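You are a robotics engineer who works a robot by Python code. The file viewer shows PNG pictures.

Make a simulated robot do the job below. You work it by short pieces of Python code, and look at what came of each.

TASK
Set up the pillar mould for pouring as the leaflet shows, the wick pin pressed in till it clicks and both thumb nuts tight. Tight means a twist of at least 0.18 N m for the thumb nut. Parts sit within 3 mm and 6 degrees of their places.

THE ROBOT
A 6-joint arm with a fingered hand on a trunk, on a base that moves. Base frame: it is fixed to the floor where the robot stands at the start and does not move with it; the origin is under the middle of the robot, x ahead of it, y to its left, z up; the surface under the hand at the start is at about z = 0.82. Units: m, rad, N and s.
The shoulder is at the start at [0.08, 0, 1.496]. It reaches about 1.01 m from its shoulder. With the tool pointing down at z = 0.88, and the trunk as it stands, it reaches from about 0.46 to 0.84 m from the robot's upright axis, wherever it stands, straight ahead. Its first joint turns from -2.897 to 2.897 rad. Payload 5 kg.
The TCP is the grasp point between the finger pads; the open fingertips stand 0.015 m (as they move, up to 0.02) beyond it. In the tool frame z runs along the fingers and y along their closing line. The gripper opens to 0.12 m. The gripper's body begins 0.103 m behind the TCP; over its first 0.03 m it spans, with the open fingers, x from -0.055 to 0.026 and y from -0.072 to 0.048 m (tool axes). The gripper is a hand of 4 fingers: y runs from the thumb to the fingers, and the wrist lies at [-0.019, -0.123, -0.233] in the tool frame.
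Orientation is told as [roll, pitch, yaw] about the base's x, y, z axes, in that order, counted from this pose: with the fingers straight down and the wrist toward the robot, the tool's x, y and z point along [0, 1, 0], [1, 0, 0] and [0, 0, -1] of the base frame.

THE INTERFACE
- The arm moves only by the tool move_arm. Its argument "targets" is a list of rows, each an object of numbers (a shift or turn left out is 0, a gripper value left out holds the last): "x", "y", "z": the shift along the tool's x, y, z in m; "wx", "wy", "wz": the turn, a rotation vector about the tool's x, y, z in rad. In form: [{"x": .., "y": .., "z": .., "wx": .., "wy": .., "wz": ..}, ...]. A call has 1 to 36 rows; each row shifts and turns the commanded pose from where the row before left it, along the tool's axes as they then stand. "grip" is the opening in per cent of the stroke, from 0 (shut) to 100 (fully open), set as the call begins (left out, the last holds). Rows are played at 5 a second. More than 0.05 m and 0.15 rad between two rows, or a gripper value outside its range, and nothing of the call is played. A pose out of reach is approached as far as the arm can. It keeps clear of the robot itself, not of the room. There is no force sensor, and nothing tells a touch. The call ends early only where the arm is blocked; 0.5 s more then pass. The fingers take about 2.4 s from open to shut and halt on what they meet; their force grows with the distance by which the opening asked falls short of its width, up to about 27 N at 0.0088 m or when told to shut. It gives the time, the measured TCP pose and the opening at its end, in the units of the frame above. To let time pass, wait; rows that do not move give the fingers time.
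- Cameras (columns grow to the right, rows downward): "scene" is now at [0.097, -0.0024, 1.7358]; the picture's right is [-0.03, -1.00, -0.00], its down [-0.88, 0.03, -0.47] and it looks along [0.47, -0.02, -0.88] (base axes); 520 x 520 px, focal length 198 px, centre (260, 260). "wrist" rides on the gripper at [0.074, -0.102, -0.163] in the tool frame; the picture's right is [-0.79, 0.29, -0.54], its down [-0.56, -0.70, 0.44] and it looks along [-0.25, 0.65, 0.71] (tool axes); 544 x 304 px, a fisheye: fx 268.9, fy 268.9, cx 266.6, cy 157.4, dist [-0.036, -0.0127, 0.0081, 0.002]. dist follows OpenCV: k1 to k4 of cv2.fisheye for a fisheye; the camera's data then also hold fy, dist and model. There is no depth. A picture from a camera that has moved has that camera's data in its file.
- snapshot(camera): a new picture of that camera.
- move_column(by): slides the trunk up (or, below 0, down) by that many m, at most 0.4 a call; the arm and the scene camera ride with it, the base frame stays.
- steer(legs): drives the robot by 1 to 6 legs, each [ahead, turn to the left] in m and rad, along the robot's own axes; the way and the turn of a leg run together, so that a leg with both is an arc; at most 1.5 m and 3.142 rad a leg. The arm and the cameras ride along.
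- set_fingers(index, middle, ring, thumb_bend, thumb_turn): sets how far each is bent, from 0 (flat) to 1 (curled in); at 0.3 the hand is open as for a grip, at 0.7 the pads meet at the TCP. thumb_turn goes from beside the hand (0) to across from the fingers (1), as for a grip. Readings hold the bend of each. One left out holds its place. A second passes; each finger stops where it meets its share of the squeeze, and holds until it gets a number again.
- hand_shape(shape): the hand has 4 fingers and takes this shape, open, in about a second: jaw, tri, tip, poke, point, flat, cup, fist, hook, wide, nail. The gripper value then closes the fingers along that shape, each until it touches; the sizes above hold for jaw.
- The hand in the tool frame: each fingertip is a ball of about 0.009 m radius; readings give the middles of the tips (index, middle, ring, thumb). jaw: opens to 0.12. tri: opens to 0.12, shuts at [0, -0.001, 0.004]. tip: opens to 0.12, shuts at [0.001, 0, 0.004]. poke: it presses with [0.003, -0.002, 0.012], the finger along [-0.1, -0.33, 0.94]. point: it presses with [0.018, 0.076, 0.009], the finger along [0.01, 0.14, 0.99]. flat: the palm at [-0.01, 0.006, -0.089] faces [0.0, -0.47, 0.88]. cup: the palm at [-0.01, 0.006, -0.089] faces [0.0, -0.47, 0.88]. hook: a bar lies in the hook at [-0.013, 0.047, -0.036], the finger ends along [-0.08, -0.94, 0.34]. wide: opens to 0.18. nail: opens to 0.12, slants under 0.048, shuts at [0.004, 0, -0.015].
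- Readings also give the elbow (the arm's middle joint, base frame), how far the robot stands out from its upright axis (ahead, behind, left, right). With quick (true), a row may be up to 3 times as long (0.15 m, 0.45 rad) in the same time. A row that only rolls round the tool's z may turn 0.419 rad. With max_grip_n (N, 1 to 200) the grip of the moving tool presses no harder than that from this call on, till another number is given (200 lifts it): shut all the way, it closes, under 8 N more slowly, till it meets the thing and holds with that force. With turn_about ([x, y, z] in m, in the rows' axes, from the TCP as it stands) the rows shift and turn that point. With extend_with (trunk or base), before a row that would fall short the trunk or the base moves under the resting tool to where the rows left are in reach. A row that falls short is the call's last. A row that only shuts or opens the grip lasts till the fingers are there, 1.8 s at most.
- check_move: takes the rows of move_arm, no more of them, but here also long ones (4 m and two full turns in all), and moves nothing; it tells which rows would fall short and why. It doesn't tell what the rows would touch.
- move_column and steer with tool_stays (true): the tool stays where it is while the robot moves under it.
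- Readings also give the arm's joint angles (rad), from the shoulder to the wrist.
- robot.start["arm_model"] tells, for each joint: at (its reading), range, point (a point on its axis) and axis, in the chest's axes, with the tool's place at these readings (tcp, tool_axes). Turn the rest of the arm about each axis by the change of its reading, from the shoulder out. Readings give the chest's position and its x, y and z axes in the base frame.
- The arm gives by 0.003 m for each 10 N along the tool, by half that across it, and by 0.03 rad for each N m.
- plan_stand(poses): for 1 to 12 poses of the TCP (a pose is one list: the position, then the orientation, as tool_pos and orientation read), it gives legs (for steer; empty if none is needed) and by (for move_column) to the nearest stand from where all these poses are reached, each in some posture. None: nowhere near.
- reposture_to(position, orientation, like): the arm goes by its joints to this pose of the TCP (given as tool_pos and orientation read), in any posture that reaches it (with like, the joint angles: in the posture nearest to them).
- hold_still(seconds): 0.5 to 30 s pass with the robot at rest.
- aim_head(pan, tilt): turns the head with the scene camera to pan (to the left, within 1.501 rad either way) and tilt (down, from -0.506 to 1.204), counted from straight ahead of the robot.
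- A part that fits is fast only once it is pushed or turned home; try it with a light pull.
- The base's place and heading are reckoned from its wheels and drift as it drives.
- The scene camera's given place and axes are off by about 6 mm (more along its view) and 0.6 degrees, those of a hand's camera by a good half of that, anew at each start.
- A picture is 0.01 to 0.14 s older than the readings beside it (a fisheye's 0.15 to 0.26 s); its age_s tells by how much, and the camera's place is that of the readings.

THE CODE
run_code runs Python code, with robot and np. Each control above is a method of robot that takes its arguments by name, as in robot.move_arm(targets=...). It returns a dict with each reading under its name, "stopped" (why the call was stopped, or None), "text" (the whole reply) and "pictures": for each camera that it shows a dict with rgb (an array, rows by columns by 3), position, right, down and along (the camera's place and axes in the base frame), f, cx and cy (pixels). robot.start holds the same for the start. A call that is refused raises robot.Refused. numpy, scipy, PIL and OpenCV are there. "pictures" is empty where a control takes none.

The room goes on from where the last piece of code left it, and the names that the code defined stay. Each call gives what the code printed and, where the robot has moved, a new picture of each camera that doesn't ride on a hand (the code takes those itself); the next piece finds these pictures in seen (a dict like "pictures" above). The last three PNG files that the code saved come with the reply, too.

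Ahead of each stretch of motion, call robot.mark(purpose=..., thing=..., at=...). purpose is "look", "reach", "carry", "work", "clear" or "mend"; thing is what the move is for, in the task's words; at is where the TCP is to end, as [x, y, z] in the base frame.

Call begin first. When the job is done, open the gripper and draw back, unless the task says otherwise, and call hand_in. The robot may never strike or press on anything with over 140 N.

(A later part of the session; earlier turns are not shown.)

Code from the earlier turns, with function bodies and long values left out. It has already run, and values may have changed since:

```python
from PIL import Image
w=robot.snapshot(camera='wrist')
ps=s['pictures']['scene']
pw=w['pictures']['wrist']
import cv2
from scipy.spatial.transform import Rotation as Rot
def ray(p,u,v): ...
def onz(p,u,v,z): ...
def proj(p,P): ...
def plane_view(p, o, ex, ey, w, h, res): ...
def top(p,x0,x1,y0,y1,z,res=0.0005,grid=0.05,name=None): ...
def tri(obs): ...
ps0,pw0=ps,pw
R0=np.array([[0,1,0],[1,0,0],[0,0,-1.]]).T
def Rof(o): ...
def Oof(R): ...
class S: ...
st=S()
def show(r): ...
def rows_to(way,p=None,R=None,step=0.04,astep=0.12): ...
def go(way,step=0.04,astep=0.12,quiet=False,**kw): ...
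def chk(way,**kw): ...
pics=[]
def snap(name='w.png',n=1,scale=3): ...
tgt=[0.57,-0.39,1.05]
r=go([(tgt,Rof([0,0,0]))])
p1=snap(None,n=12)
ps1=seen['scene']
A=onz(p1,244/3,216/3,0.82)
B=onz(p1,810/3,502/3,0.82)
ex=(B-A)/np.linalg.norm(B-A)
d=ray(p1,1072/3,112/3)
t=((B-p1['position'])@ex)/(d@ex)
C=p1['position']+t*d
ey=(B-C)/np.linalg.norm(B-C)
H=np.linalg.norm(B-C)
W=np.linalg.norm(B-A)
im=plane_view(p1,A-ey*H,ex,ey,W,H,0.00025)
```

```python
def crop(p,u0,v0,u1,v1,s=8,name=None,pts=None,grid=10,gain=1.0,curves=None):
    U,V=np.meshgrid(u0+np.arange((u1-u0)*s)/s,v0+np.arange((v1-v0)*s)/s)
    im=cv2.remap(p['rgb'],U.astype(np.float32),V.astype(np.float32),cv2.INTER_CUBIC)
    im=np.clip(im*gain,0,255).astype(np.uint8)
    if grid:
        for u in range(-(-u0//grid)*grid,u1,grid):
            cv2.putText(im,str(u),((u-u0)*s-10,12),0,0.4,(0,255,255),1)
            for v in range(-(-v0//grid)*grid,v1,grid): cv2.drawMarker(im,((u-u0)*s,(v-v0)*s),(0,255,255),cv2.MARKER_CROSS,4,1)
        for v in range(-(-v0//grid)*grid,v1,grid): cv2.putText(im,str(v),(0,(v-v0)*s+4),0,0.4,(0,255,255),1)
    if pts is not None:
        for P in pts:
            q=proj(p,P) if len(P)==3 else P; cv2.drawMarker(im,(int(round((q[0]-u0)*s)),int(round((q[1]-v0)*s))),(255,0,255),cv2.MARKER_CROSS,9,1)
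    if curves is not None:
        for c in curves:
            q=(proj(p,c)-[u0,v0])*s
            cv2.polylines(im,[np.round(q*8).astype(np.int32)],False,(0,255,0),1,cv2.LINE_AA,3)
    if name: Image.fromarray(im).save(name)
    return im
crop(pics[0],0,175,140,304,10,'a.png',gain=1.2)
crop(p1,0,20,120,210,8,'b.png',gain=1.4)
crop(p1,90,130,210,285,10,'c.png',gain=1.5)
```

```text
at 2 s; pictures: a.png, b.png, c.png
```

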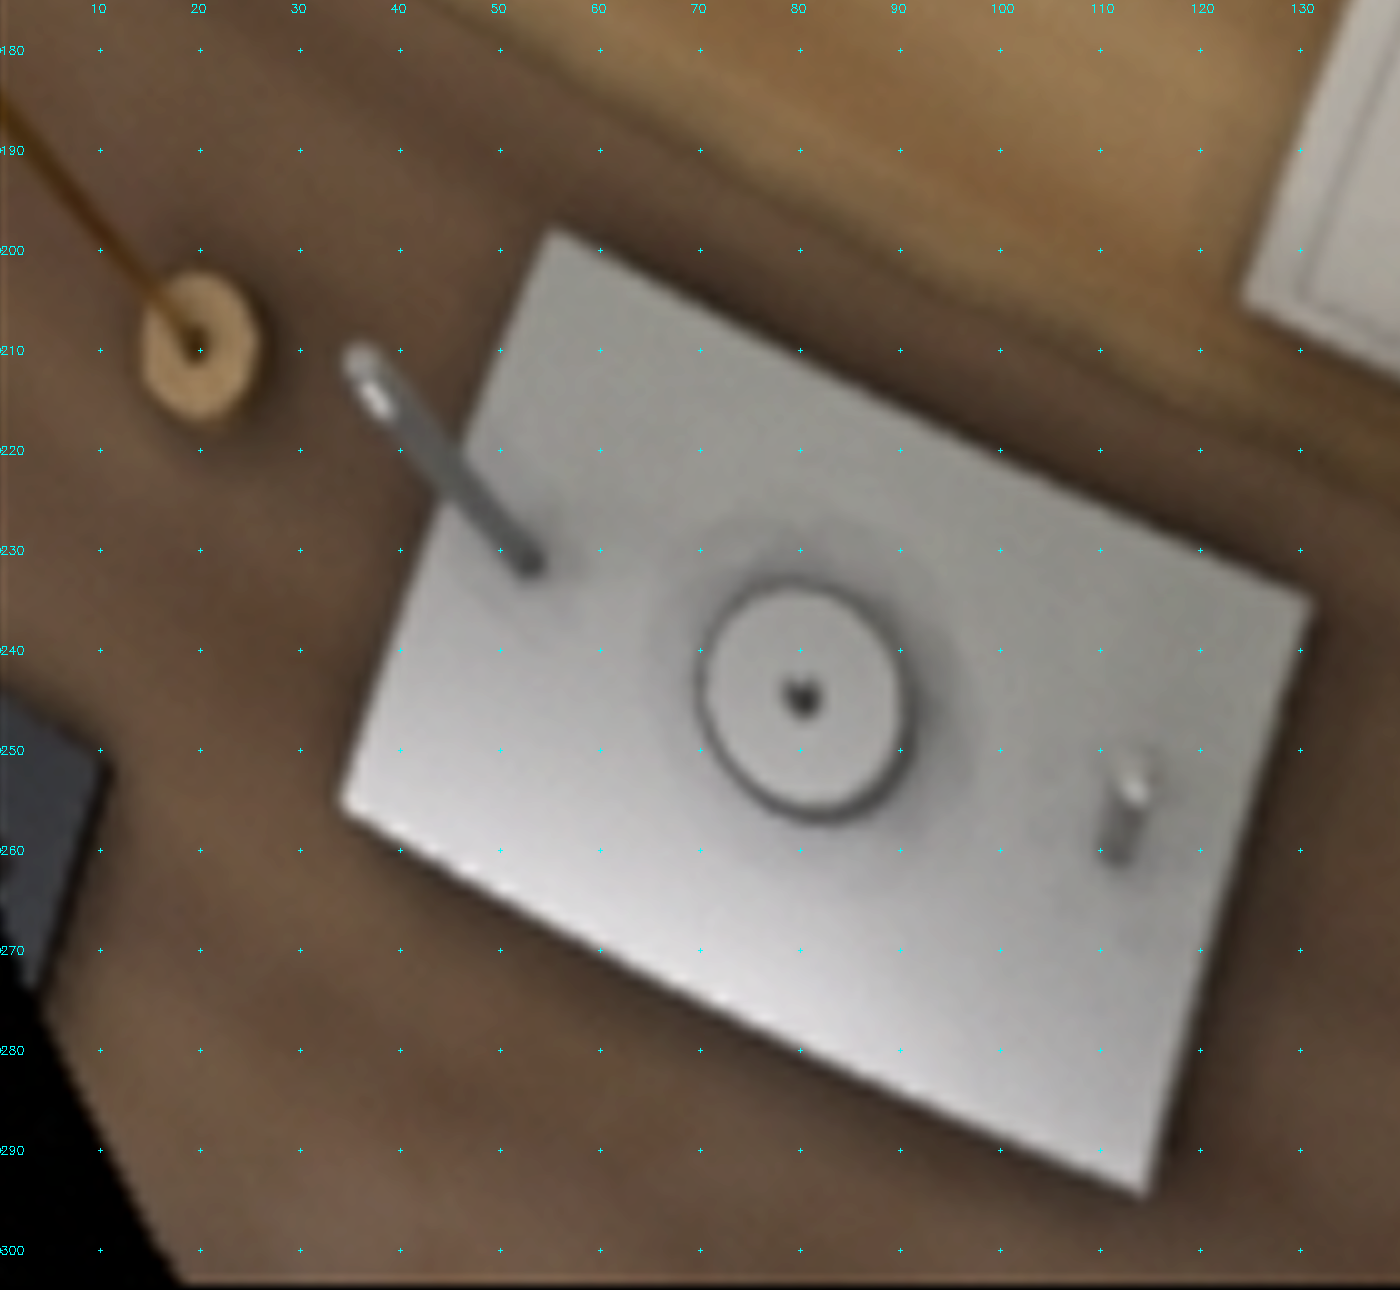

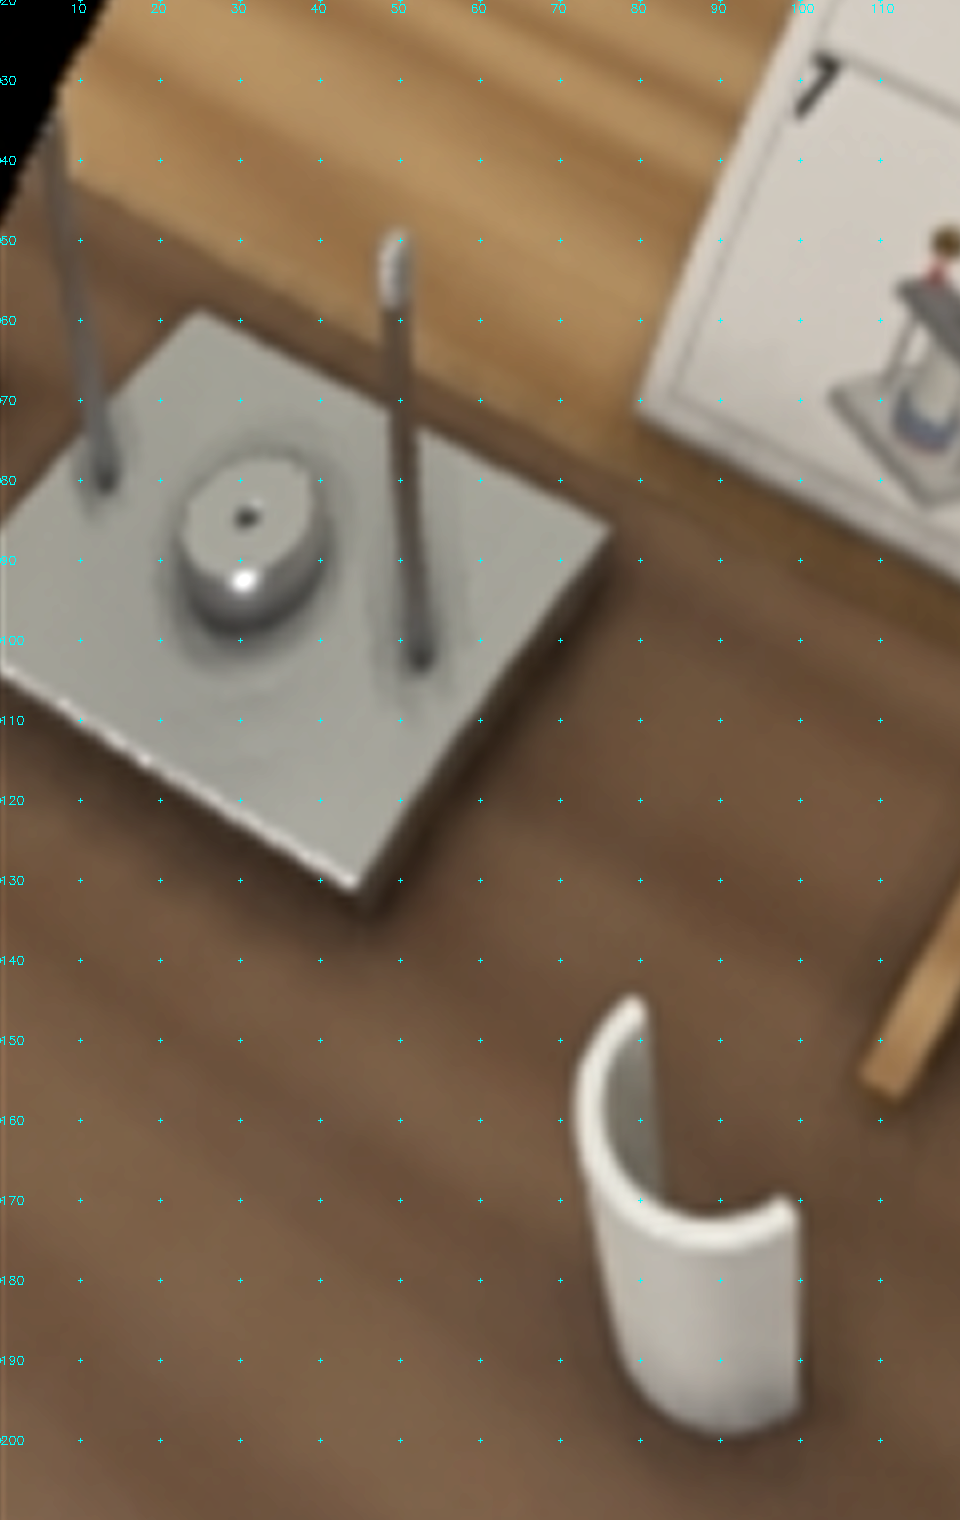

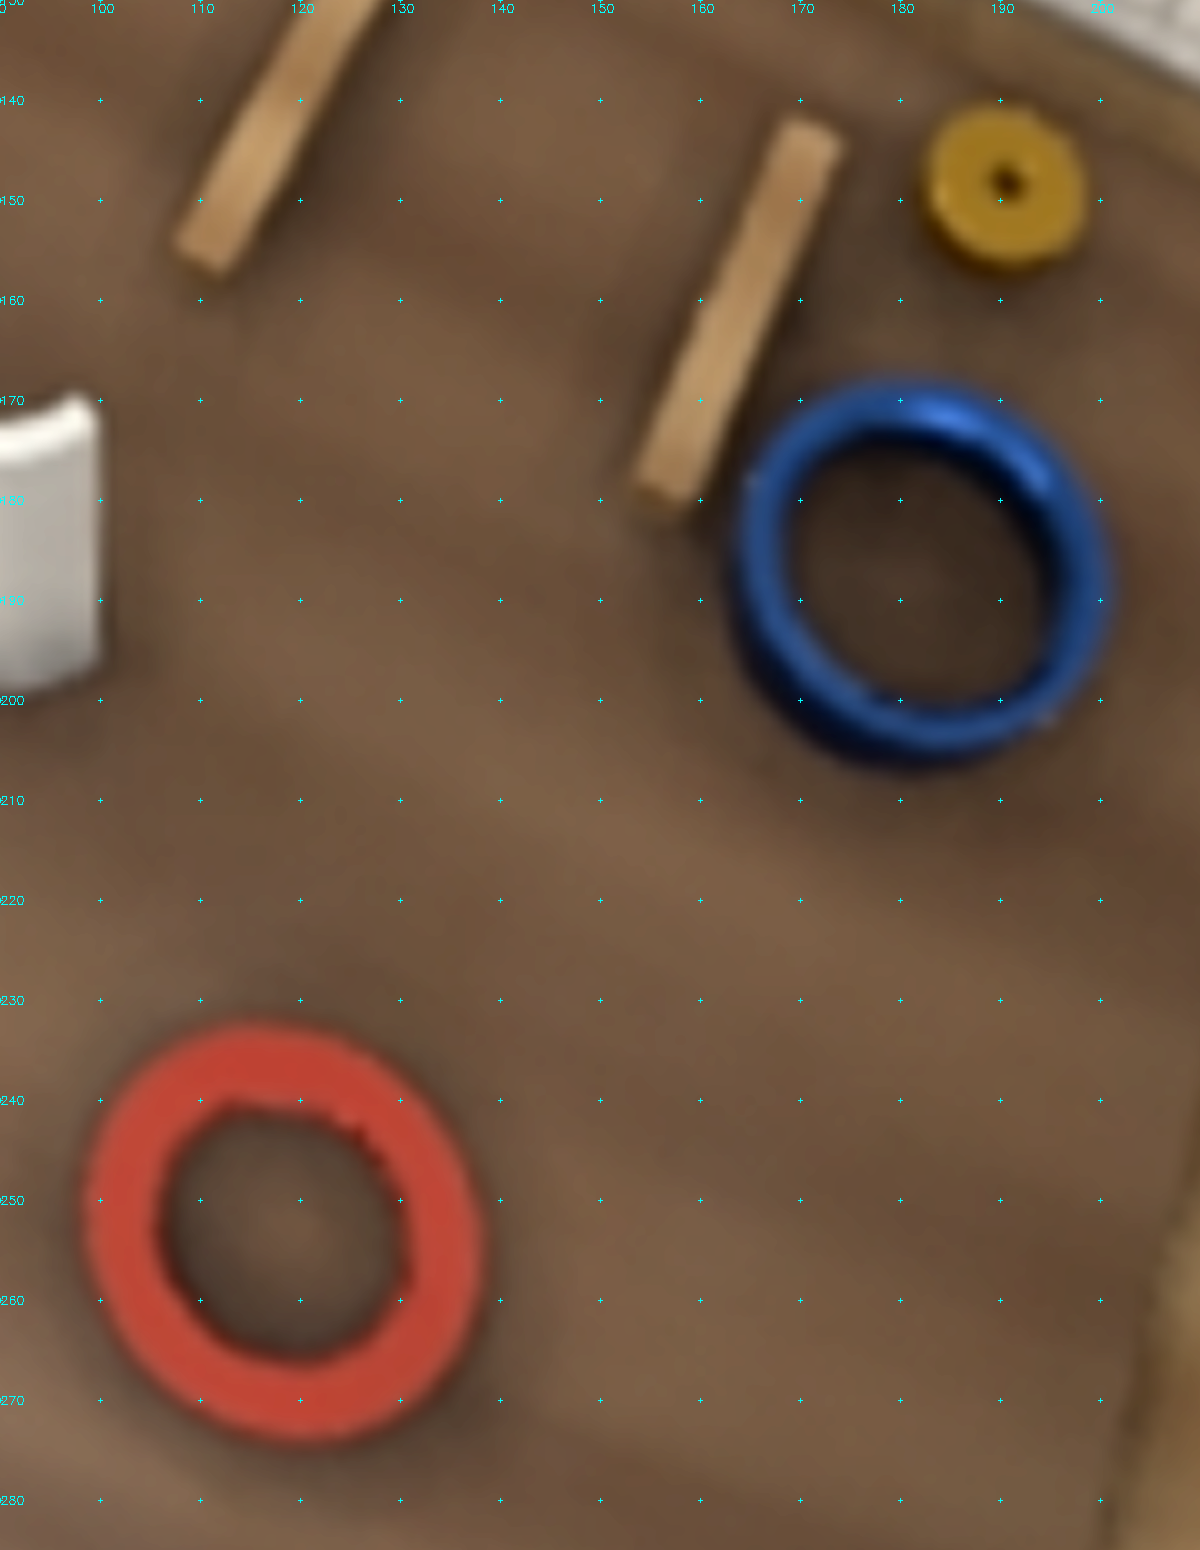

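```python
OBS={ # name: {pic:(u,v)}
'hole':{0:(80.3,244.9),2:(30.7,84.7)},
'cBL':{0:(55.0,197.4),2:(24.8,58.3)},
'cBR':{0:(131.5,234.8),2:(76.6,85.8)},
'cFR':{0:(114.7,295.0),2:(44.5,131.4)},
'pLb':{0:(52.9,231.2),2:(13.1,80.0)},
'pRb':{0:(111.7,259.7),2:(52.6,102.3)},
'pRt':{0:(113.0,251.0),2:(49.8,50.0)},
'leafL':{0:(124.0,205.0),2:(79.5,71.0)},
}
for k,o in OBS.items():
    X,e=tri([(pics[i],*uv) for i,uv in o.items()]); print(k,np.round(X,4),e)
am=robot.start['arm_model']
JI=[0,1,3,4,5,6]
def fk(q):
    R=np.eye(3);t=np.zeros(3);pts=[]
    for i in range(7):
        a=np.array(am['axis'][i]);c=np.array(am['point'][i])
        pts.append(R@c+t)
        if i==2: continue
        Ri=Rot.from_rotvec(a/np.linalg.norm(a)*(q[i]-am['at'][i])).as_matrix()
        t=R@(c-Ri@c)+t;R=R@Ri
    return R@np.array(am['tcp'])+t,R@np.array(am['tool_axes']).T,pts
from scipy.optimize import least_squares
lo=np.array(am['range'])[:,0];hi=np.array(am['range'])[:,1]
def ik(P,R,q0,chest=None):
    chest=np.array(st.r['chest position']) if chest is None else np.array(chest)
    def f(x):
        q=np.zeros(7);q[JI]=x;p,Q,_=fk(q)
        return np.r_[p+chest-P,0.3*Rot.from_matrix(Q@R.T).as_rotvec()]
    x0=np.clip(np.array(q0)[JI],lo[JI]+1e-3,hi[JI]-1e-3)
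    s=least_squares(f,x0,bounds=(lo[JI],hi[JI])); q=np.zeros(7);q[JI]=s.x
    return q,np.linalg.norm(s.fun)
p_,R_,_=fk(st.r['joint angles']);print(p_+st.r['chest position'],Oof(R_))
for P in ([0.52,-0.31,0.83],[0.625,-0.025,0.85],[0.625,-0.025,0.95],[0.6,0.09,0.93],[0.42,0.05,0.89],[0.5,0.13,0.83],[0.6,0.28,0.83],[0.74,-0.32,0.83]):
    print(P)
    for sgn in (1,-1):
        q=np.array(st.r['joint angles']); out=[]
        for y in np.arange(0,3.2,0.2)*sgn:
            q,e=ik(np.array(P),Rof([0,0,y]),q); out.append('%.1f:%s'%(y,'ok' if e<1e-3 else '%d'%(e*1e3)))
        print('   ',' '.join(out))
```

```text
hole [ 0.6206 -0.032   0.8674] [array([-0.3 ,  0.15]), array([ 0.27, -0.1 ])]
cBL [0.6562 0.0462 0.8518] [array([-0.08,  0.03]), array([ 0.06, -0.03])]
cBR [ 0.6842 -0.09    0.8504] [array([-0.24,  0.12]), array([ 0.23, -0.1 ])]
cFR [ 0.5861 -0.11    0.8499] [array([-0.07,  0.05]), array([ 0.07, -0.04])]
pLb [0.6104 0.0186 0.8527] [array([-0.51,  0.25]), array([ 0.47, -0.16])]
pRb [ 0.6317 -0.0819  0.8511] [array([-0.34,  0.18]), array([ 0.33, -0.14])]
pRt [ 0.6314 -0.0827  0.9629] [array([ 0.01, -0.  ]), array([-0.02, -0.  ])]
leafL [ 0.7252 -0.0535  0.8289] [array([-0.04,  0.02]), array([ 0.04, -0.02])]
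[ 0.56935447 -0.38853003  1.04880645] [ 0.00069767 -0.00034349  0.00064098]
[0.52, -0.31, 0.83]
    0.0:ok 0.2:ok 0.4:ok 0.6:ok 0.8:ok 1.0:ok 1.2:ok 1.4:2 1.6:12 1.8:20 2.0:26 2.2:30 2.4:31 2.6:53 2.8:83 3.0:114
    -0.0:ok -0.2:ok -0.4:ok -0.6:ok -0.8:ok -1.0:ok -1.2:ok -1.4:ok -1.6:ok -1.8:ok -2.0:ok -2.2:ok -2.4:ok -2.6:ok -2.8:ok -3.0:5
[0.625, -0.025, 0.85]
    0.0:ok 0.2:ok 0.4:ok 0.6:ok 0.8:ok 1.0:ok 1.2:ok 1.4:ok 1.6:ok 1.8:ok 2.0:ok 2.2:10 2.4:17 2.6:23 2.8:26 3.0:29
    -0.0:ok -0.2:ok -0.4:ok -0.6:ok -0.8:ok -1.0:ok -1.2:ok -1.4:ok -1.6:ok -1.8:ok -2.0:ok -2.2:ok -2.4:ok -2.6:9 -2.8:17 -3.0:23
[0.625, -0.025, 0.95]
    0.0:ok 0.2:ok 0.4:ok 0.6:ok 0.8:ok 1.0:ok 1.2:ok 1.4:ok 1.6:ok 1.8:ok 2.0:ok 2.2:2 2.4:5 2.6:5 2.8:5 3.0:8
    -0.0:ok -0.2:ok -0.4:ok -0.6:ok -0.8:ok -1.0:ok -1.2:ok -1.4:ok -1.6:ok -1.8:ok -2.0:10 -2.2:23 -2.4:26 -2.6:21 -2.8:15 -3.0:10
[0.6, 0.09, 0.93]
    0.0:ok 0.2:ok 0.4:ok 0.6:ok 0.8:ok 1.0:ok 1.2:ok 1.4:ok 1.6:ok 1.8:ok 2.0:ok 2.2:ok 2.4:1 2.6:7 2.8:8 3.0:9
    -0.0:ok -0.2:ok -0.4:ok -0.6:ok -0.8:ok -1.0:ok -1.2:ok -1.4:ok -1.6:ok -1.8:8 -2.0:22 -2.2:26 -2.4:23 -2.6:18 -2.8:15 -3.0:51
[0.42, 0.05, 0.89]
    0.0:ok 0.2:ok 0.4:ok 0.6:ok 0.8:ok 1.0:ok 1.2:ok 1.4:ok 1.6:ok 1.8:ok 2.0:15 2.2:38 2.4:58 2.6:75 2.8:89 3.0:99
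    -0.0:ok -0.2:ok -0.4:ok -0.6:ok -0.8:ok -1.0:ok -1.2:ok -1.4:ok -1.6:11 -1.8:34 -2.0:56 -2.2:75 -2.4:90 -2.6:100 -2.8:105 -3.0:115
[0.5, 0.13, 0.83]
    0.0:ok 0.2:ok 0.4:ok 0.6:ok 0.8:ok 1.0:ok 1.2:ok 1.4:ok 1.6:ok 1.8:ok 2.0:ok 2.2:ok 2.4:ok 2.6:ok 2.8:ok 3.0:ok
    -0.0:ok -0.2:ok -0.4:ok -0.6:ok -0.8:ok -1.0:ok -1.2:ok -1.4:ok -1.6:ok -1.8:ok -2.0:ok -2.2:5 -2.4:8 -2.6:8 -2.8:35 -3.0:75
[0.6, 0.28, 0.83]
    0.0:ok 0.2:ok 0.4:ok 0.6:ok 0.8:ok 1.0:ok 1.2:ok 1.4:ok 1.6:ok 1.8:ok 2.0:ok 2.2:14 2.4:28 2.6:39 2.8:48 3.0:56
    -0.0:ok -0.2:ok -0.4:ok -0.6:ok -0.8:ok -1.0:ok -1.2:ok -1.4:5 -1.6:19 -1.8:32 -2.0:43 -2.2:51 -2.4:58 -2.6:69 -2.8:94 -3.0:121
[0.74, -0.32, 0.83]
    0.0:16 0.2:28 0.4:43 0.6:58 0.8:74 1.0:90 1.2:104 1.4:118 1.6:130 1.8:141 2.0:149 2.2:155 2.4:158 2.6:160 2.8:168 3.0:183
    -0.0:16 -0.2:6 -0.4:ok -0.6:ok -0.8:ok -1.0:5 -1.2:15 -1.4:27 -1.6:41 -1.8:57 -2.0:72 -2.2:88 -2.4:103 -2.6:117 -2.8:129 -3.0:140
at 2 s; pictures: none, as the robot has not moved
```

```python
print(onz(p1,118.5,253.5,0.838))
tgt=[0.517,-0.307,0.885]
robot.mark(purpose='reach',thing='red gasket',at=[0.517,-0.307,0.838])
r=robot.hand_shape(shape='tri'); st.r=r; print(r['fingertips'],r['width'])
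r=go([(tgt,Rof([0,0,0]))],grip=68)
print(r['fingertips'])
p=snap(n=6)
```

```text
[ 0.51521292 -0.30803477  0.838     ]
[[0.0107, 0.068, 0.0037], [-0.0103, 0.0691, 0.0054], [-0.0325, -0.0097, -0.0595], [0.0001, -0.0707, 0.0022]] 0.1186
t 4.5 pos [0.5148, -0.3058, 0.8845] ori [-0.001, -0.001, 0.001] w 0.0836 stop None 
  q [0.805, 0.176, 0.0, 1.555, 0.469, -1.283, -0.836] bend [0.43, 0.43, 0.95, 0.42, 0.99] chest [-0.0012, 0.0004, 1.495]
  err mm [-2.2  1.2 -0.5] ang [-0.001 -0.001  0.001]
[[0.0106, 0.0496, 0.0052], [-0.011, 0.0493, 0.0045], [-0.0333, -0.0089, -0.0653], [-0.0005, -0.0516, 0.003]]
pic 3
at 5 s; pictures: scene, w.png
```

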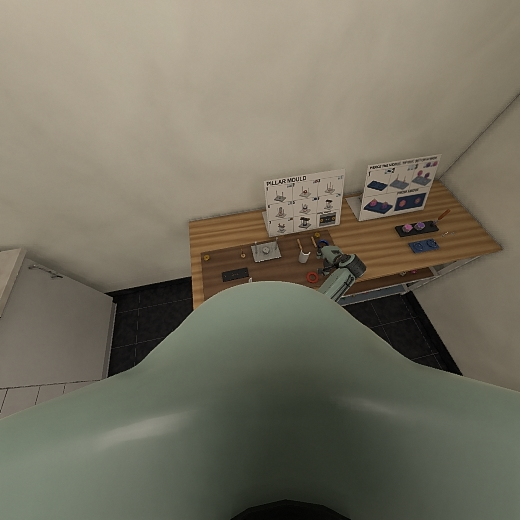

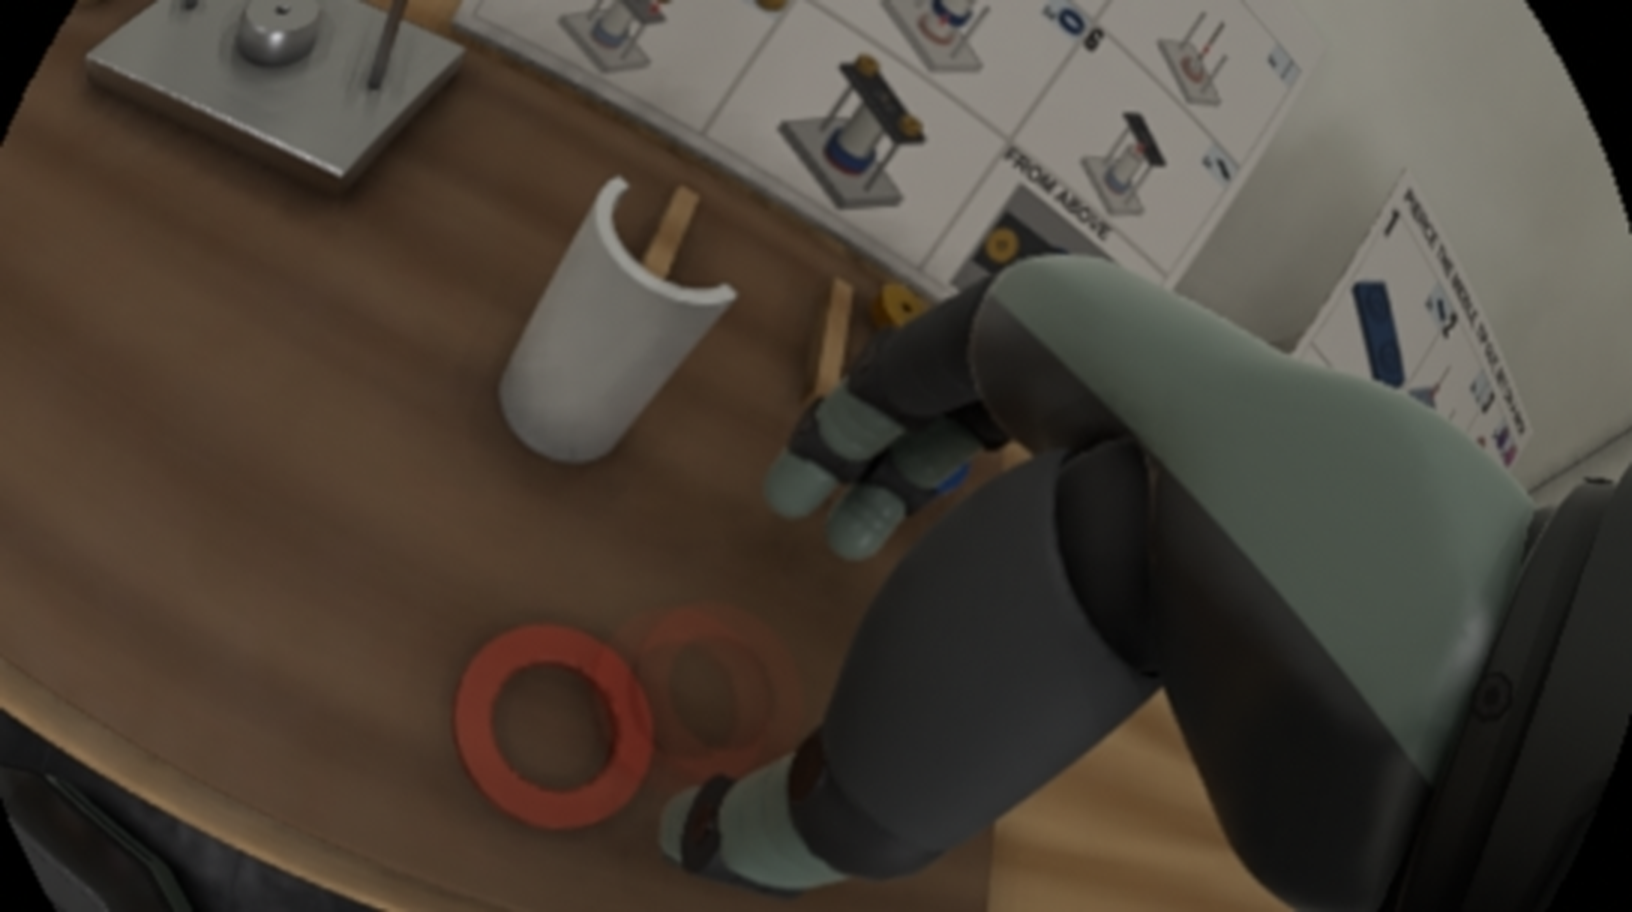

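```python
p=snap(n=1); pa=snap(None,n=6)
print(np.abs(p['rgb'].astype(int)-pa['rgb']).max())
top(pa,0.40,0.70,-0.40,-0.05,0.835,res=0.0003,name='a.png')
top(seen['scene'],0.35,0.95,-0.45,0.35,0.82,res=0.0006,name='s.png')
print(robot.snapshot(camera='wrist').keys())
```

```text
pic 4
pic 5
7
dict_keys(['stopped', 'text', 'taken', 'pictures'])
at 5 s; pictures: w.png, a.png, s.png
```

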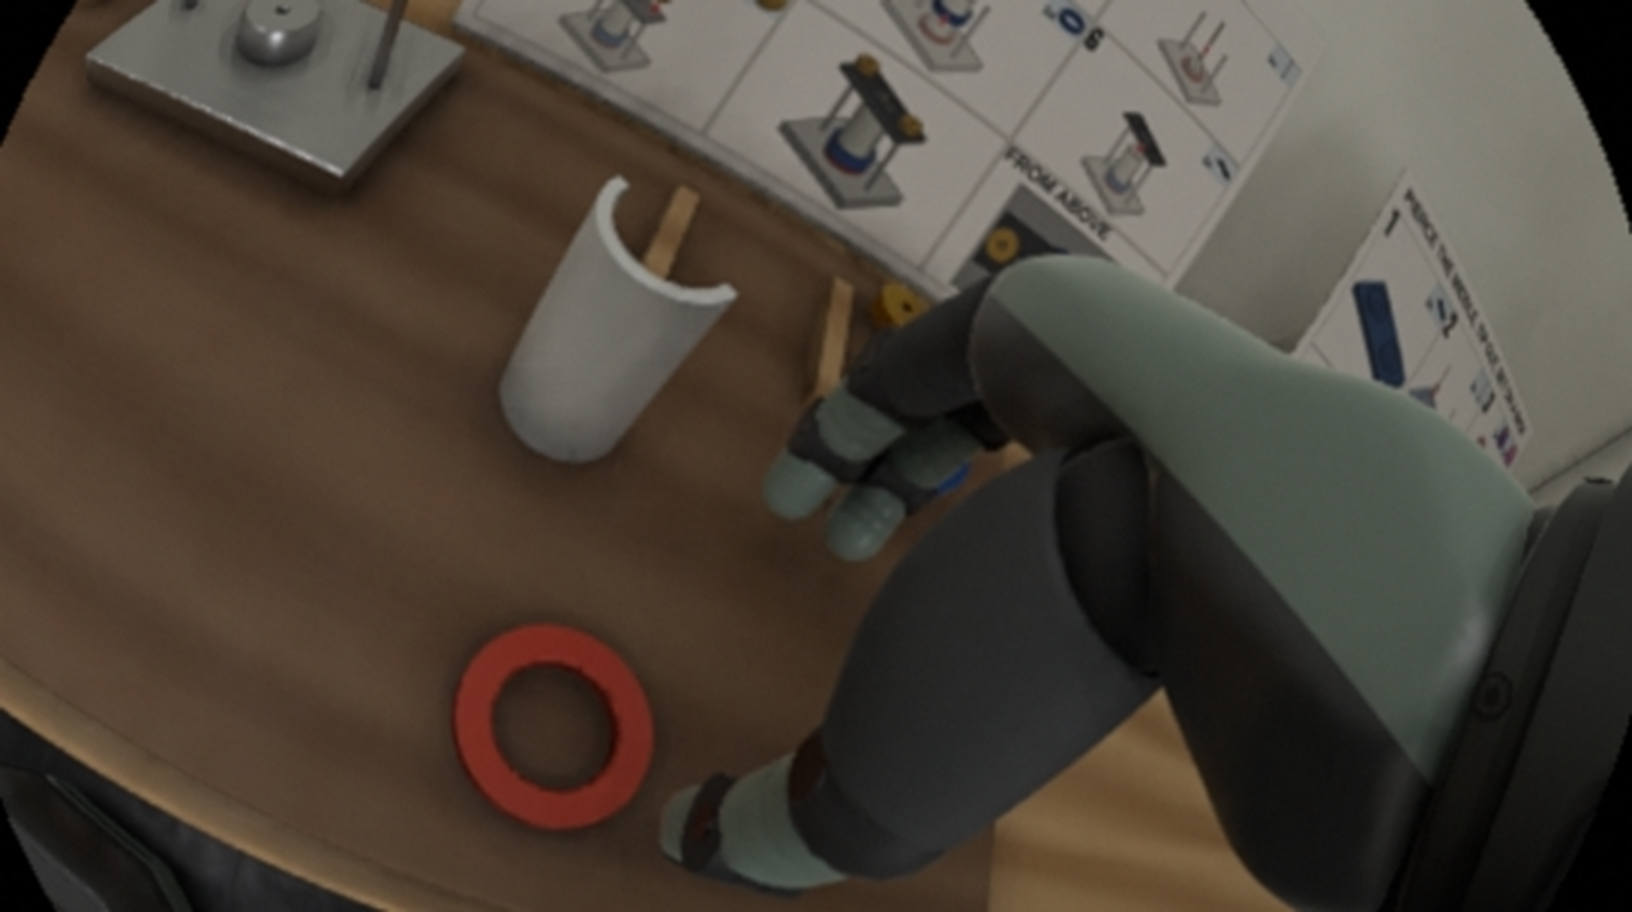

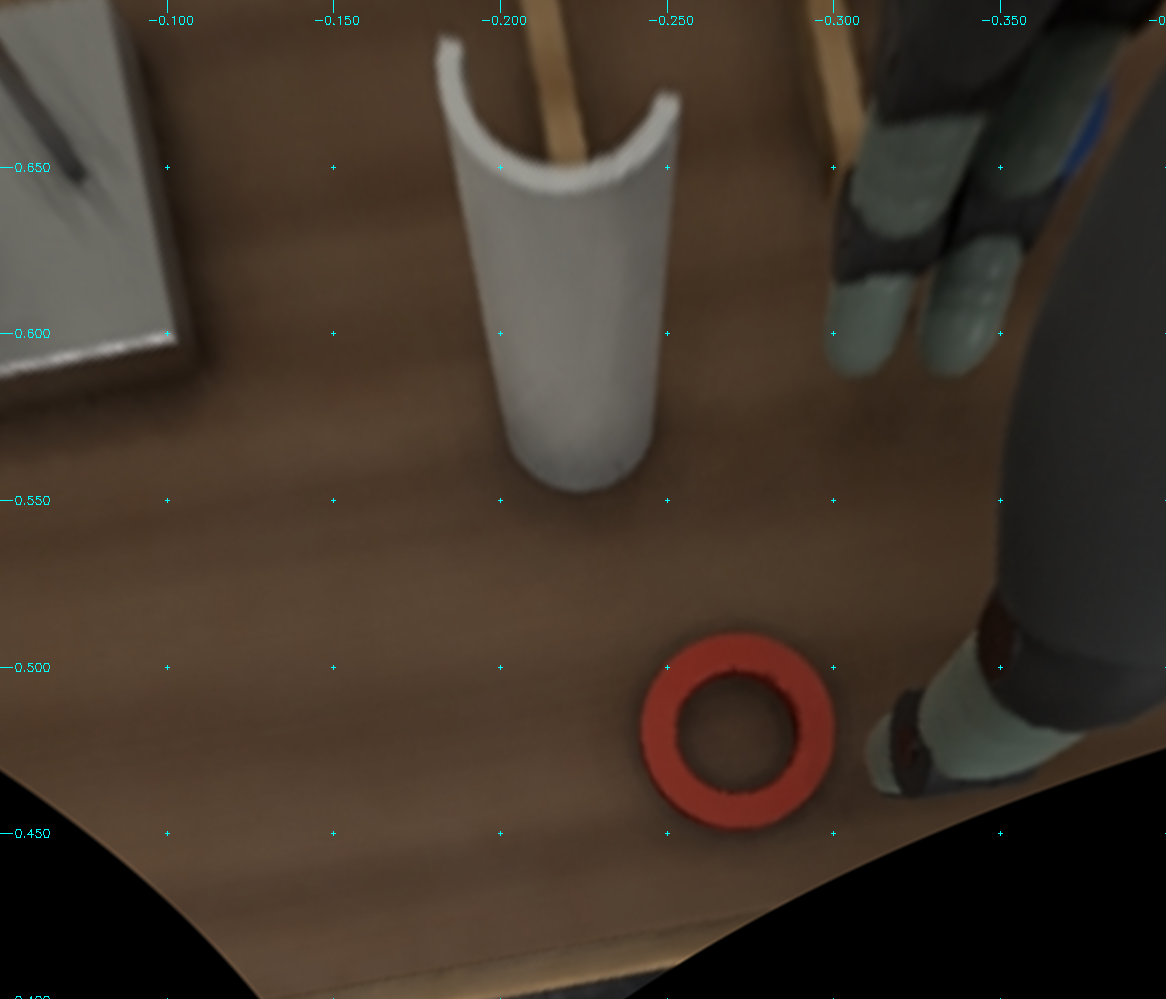

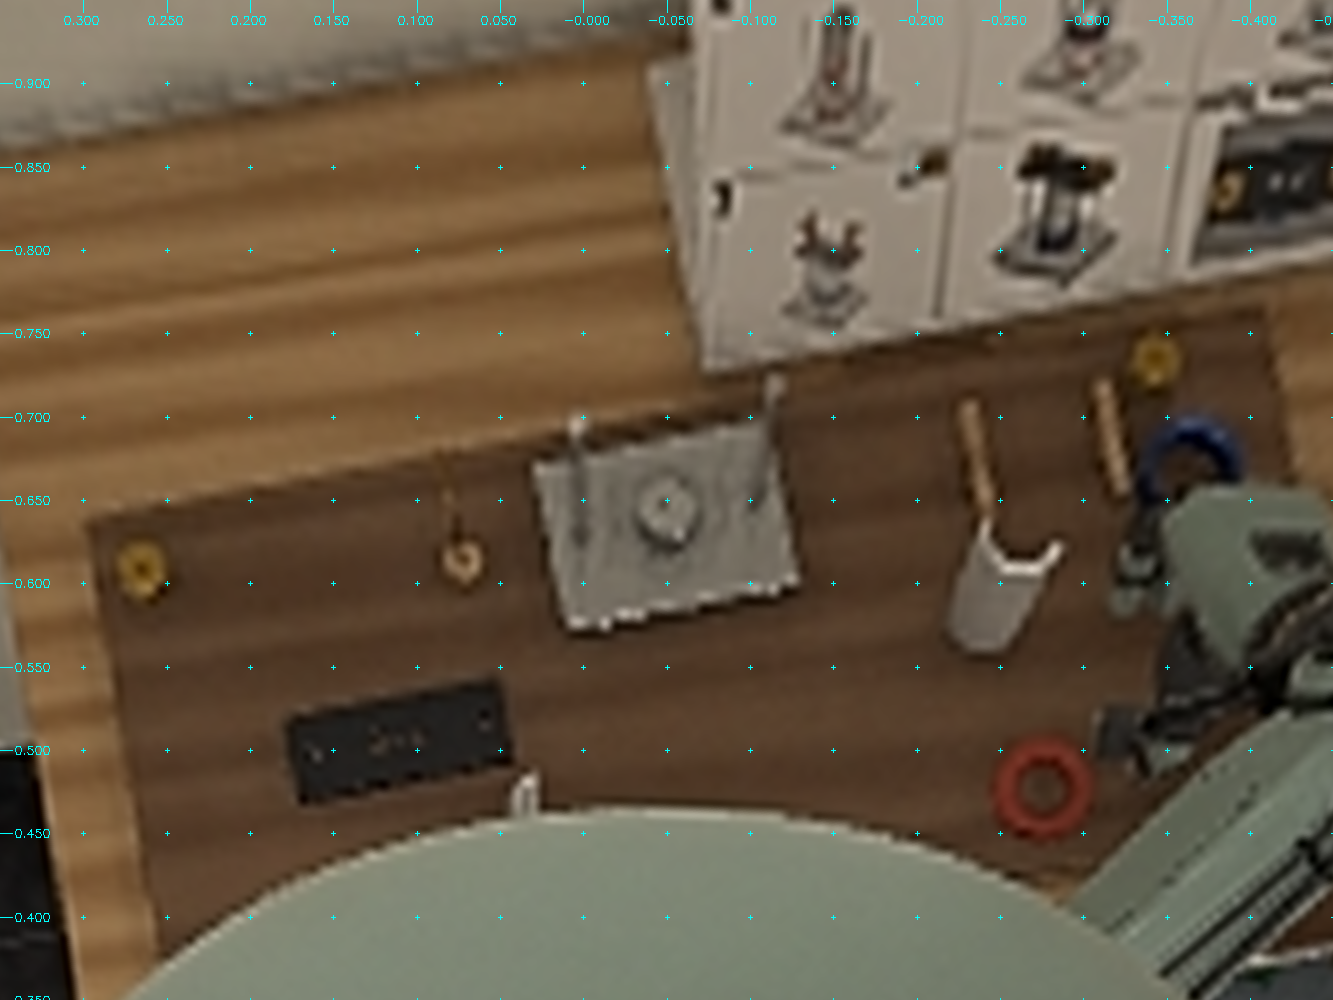

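```python
r=robot.hold_still(seconds=0.5); st.r=r; show(r)
pa=snap(n=4)
top(pa,0.40,0.70,-0.40,-0.05,0.835,res=0.0003,name='a.png')
sc=robot.snapshot(camera='scene')['pictures']['scene']
top(sc,0.35,0.95,-0.45,0.35,0.82,res=0.0006,name='s.png')
print(pa['age_s'],pa['position'],pics[5]['position'])
```

```text
t 5.3 pos [0.5147, -0.3058, 0.8844] ori [-0.001, -0.001, 0.001] w 0.0837 stop None 
  q [0.805, 0.176, 0.0, 1.555, 0.469, -1.283, -0.836] bend [0.43, 0.43, 0.95, 0.42, 0.99] chest [-0.0011, 0.0002, 1.495]
pic 6
0.193 [ 0.4145 -0.2339  1.0485] [ 0.4144 -0.2337  1.0483]
at 5 s; pictures: scene, w.png, a.png, s.png
```

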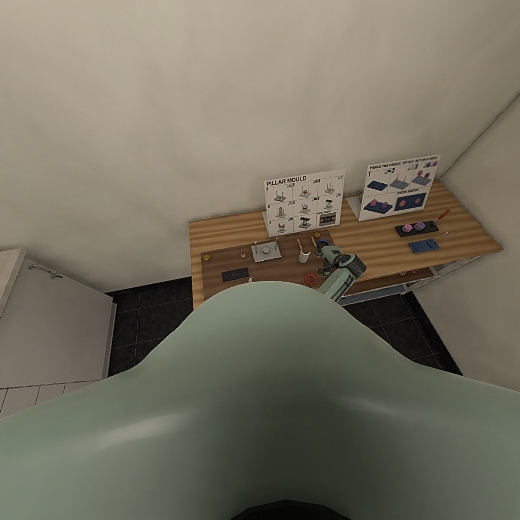

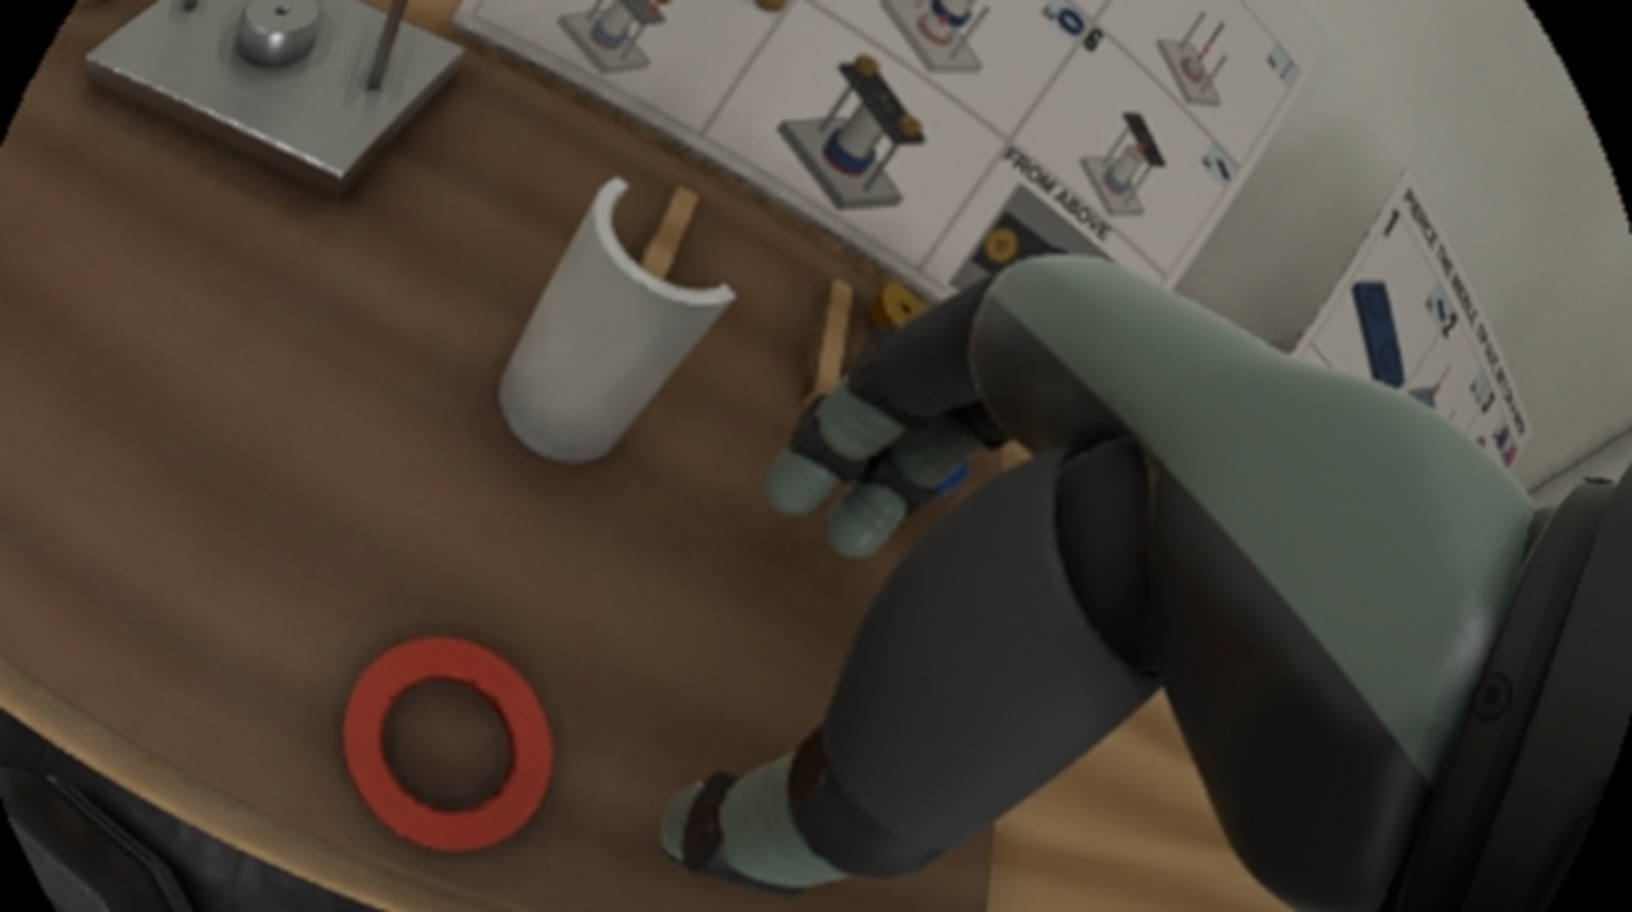

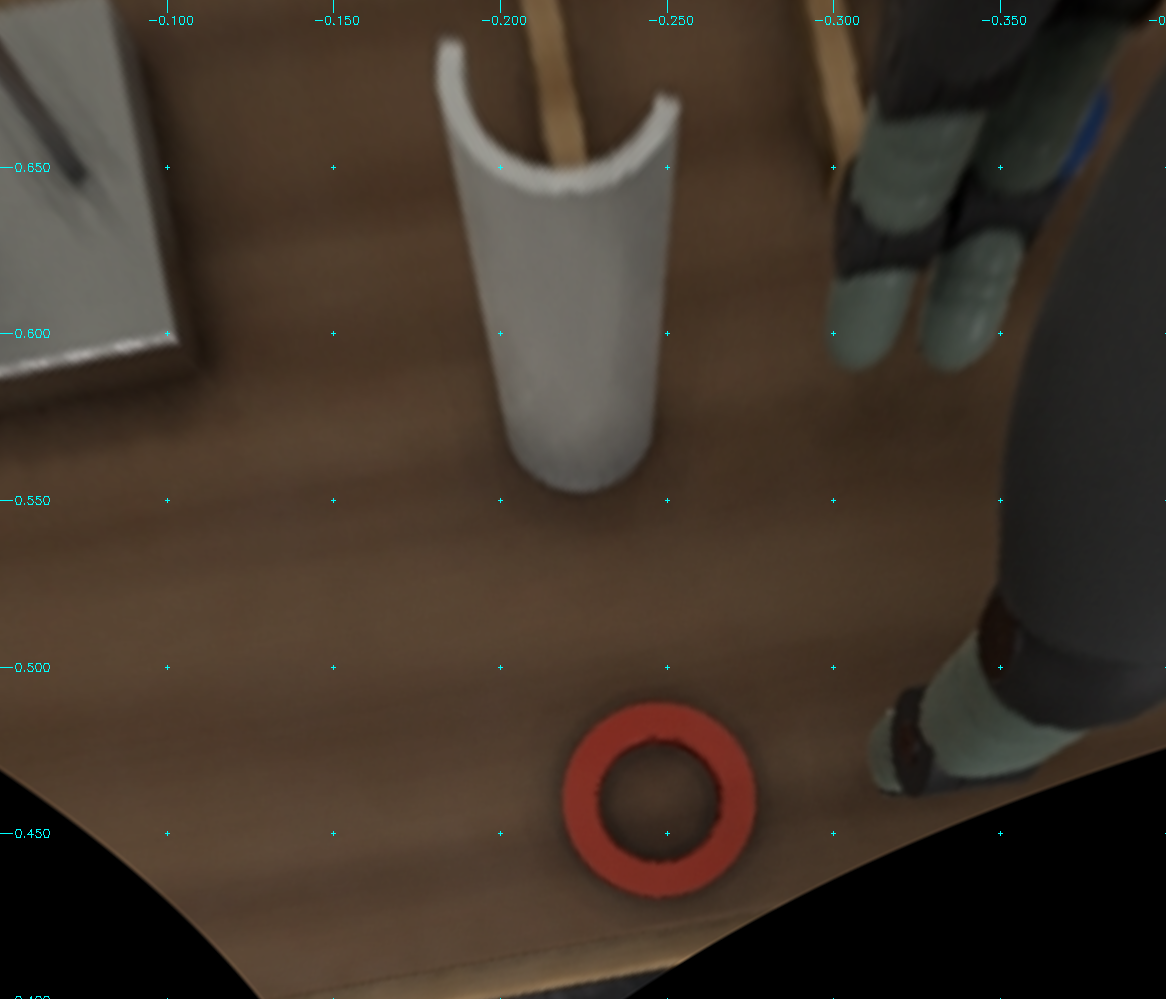

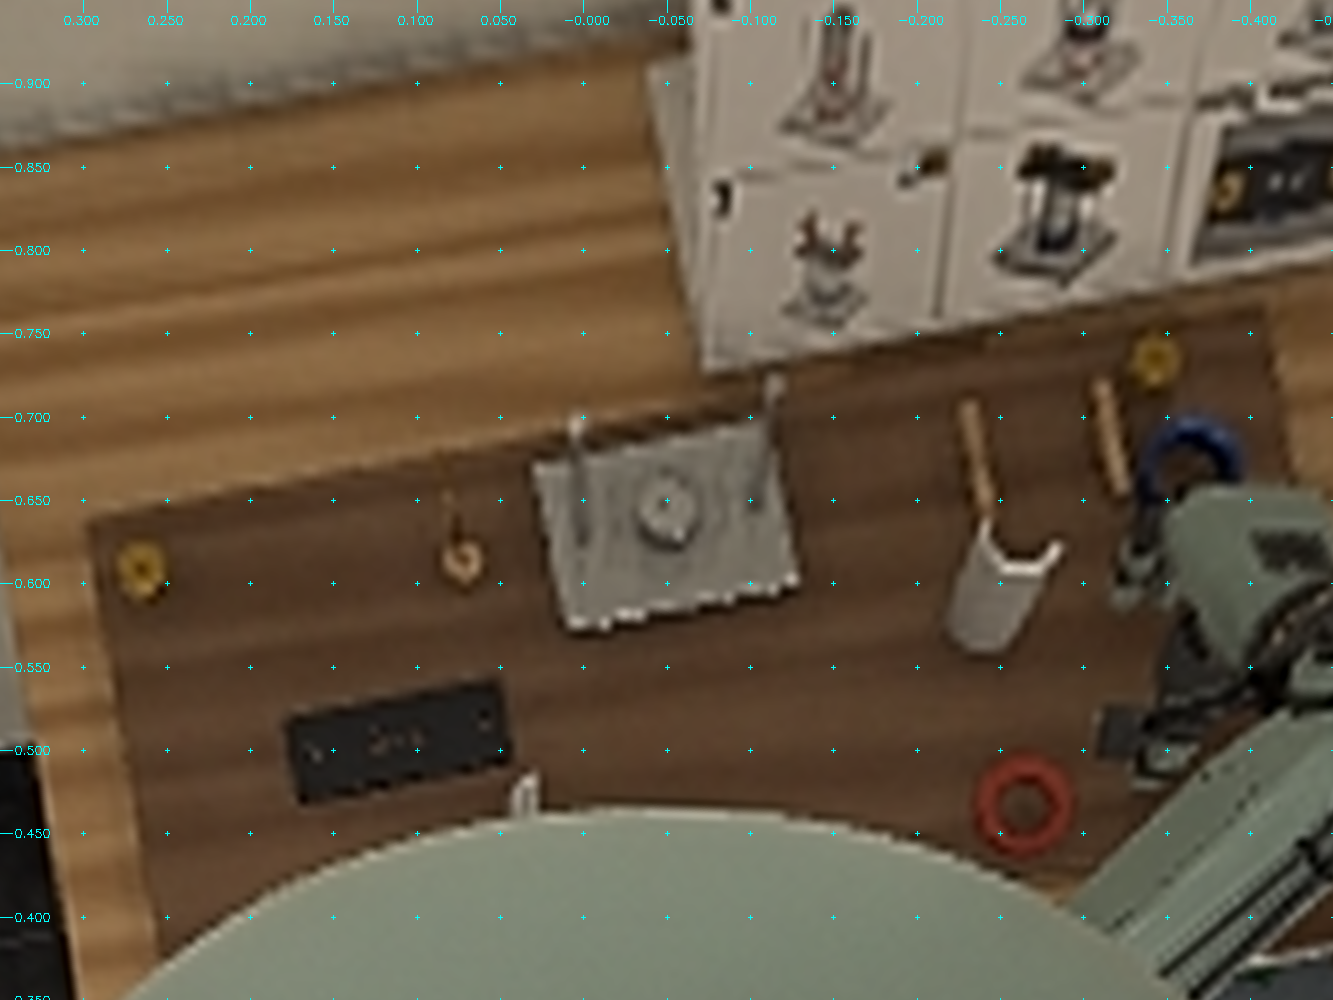

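```python
crop(pa,20,0,170,75,10,'a.png',gain=1.5)
crop(pa,155,50,325,200,8,'b.png',gain=1.5,pts=[pa['tool_pos']+pa['tool_R']@np.array(t) for t in pa['tips']])
crop(pa,105,200,265,300,10,'c.png',gain=1.7,pts=[pa['tool_pos']+pa['tool_R']@np.array(t) for t in pa['tips']])
print(pa['tips'])
```

```text
[[0.0106, 0.0496, 0.0052], [-0.0114, 0.0486, 0.005], [-0.0329, -0.0075, -0.0645], [0.0005, -0.0516, 0.0038]]
at 5 s; pictures: a.png, b.png, c.png
```

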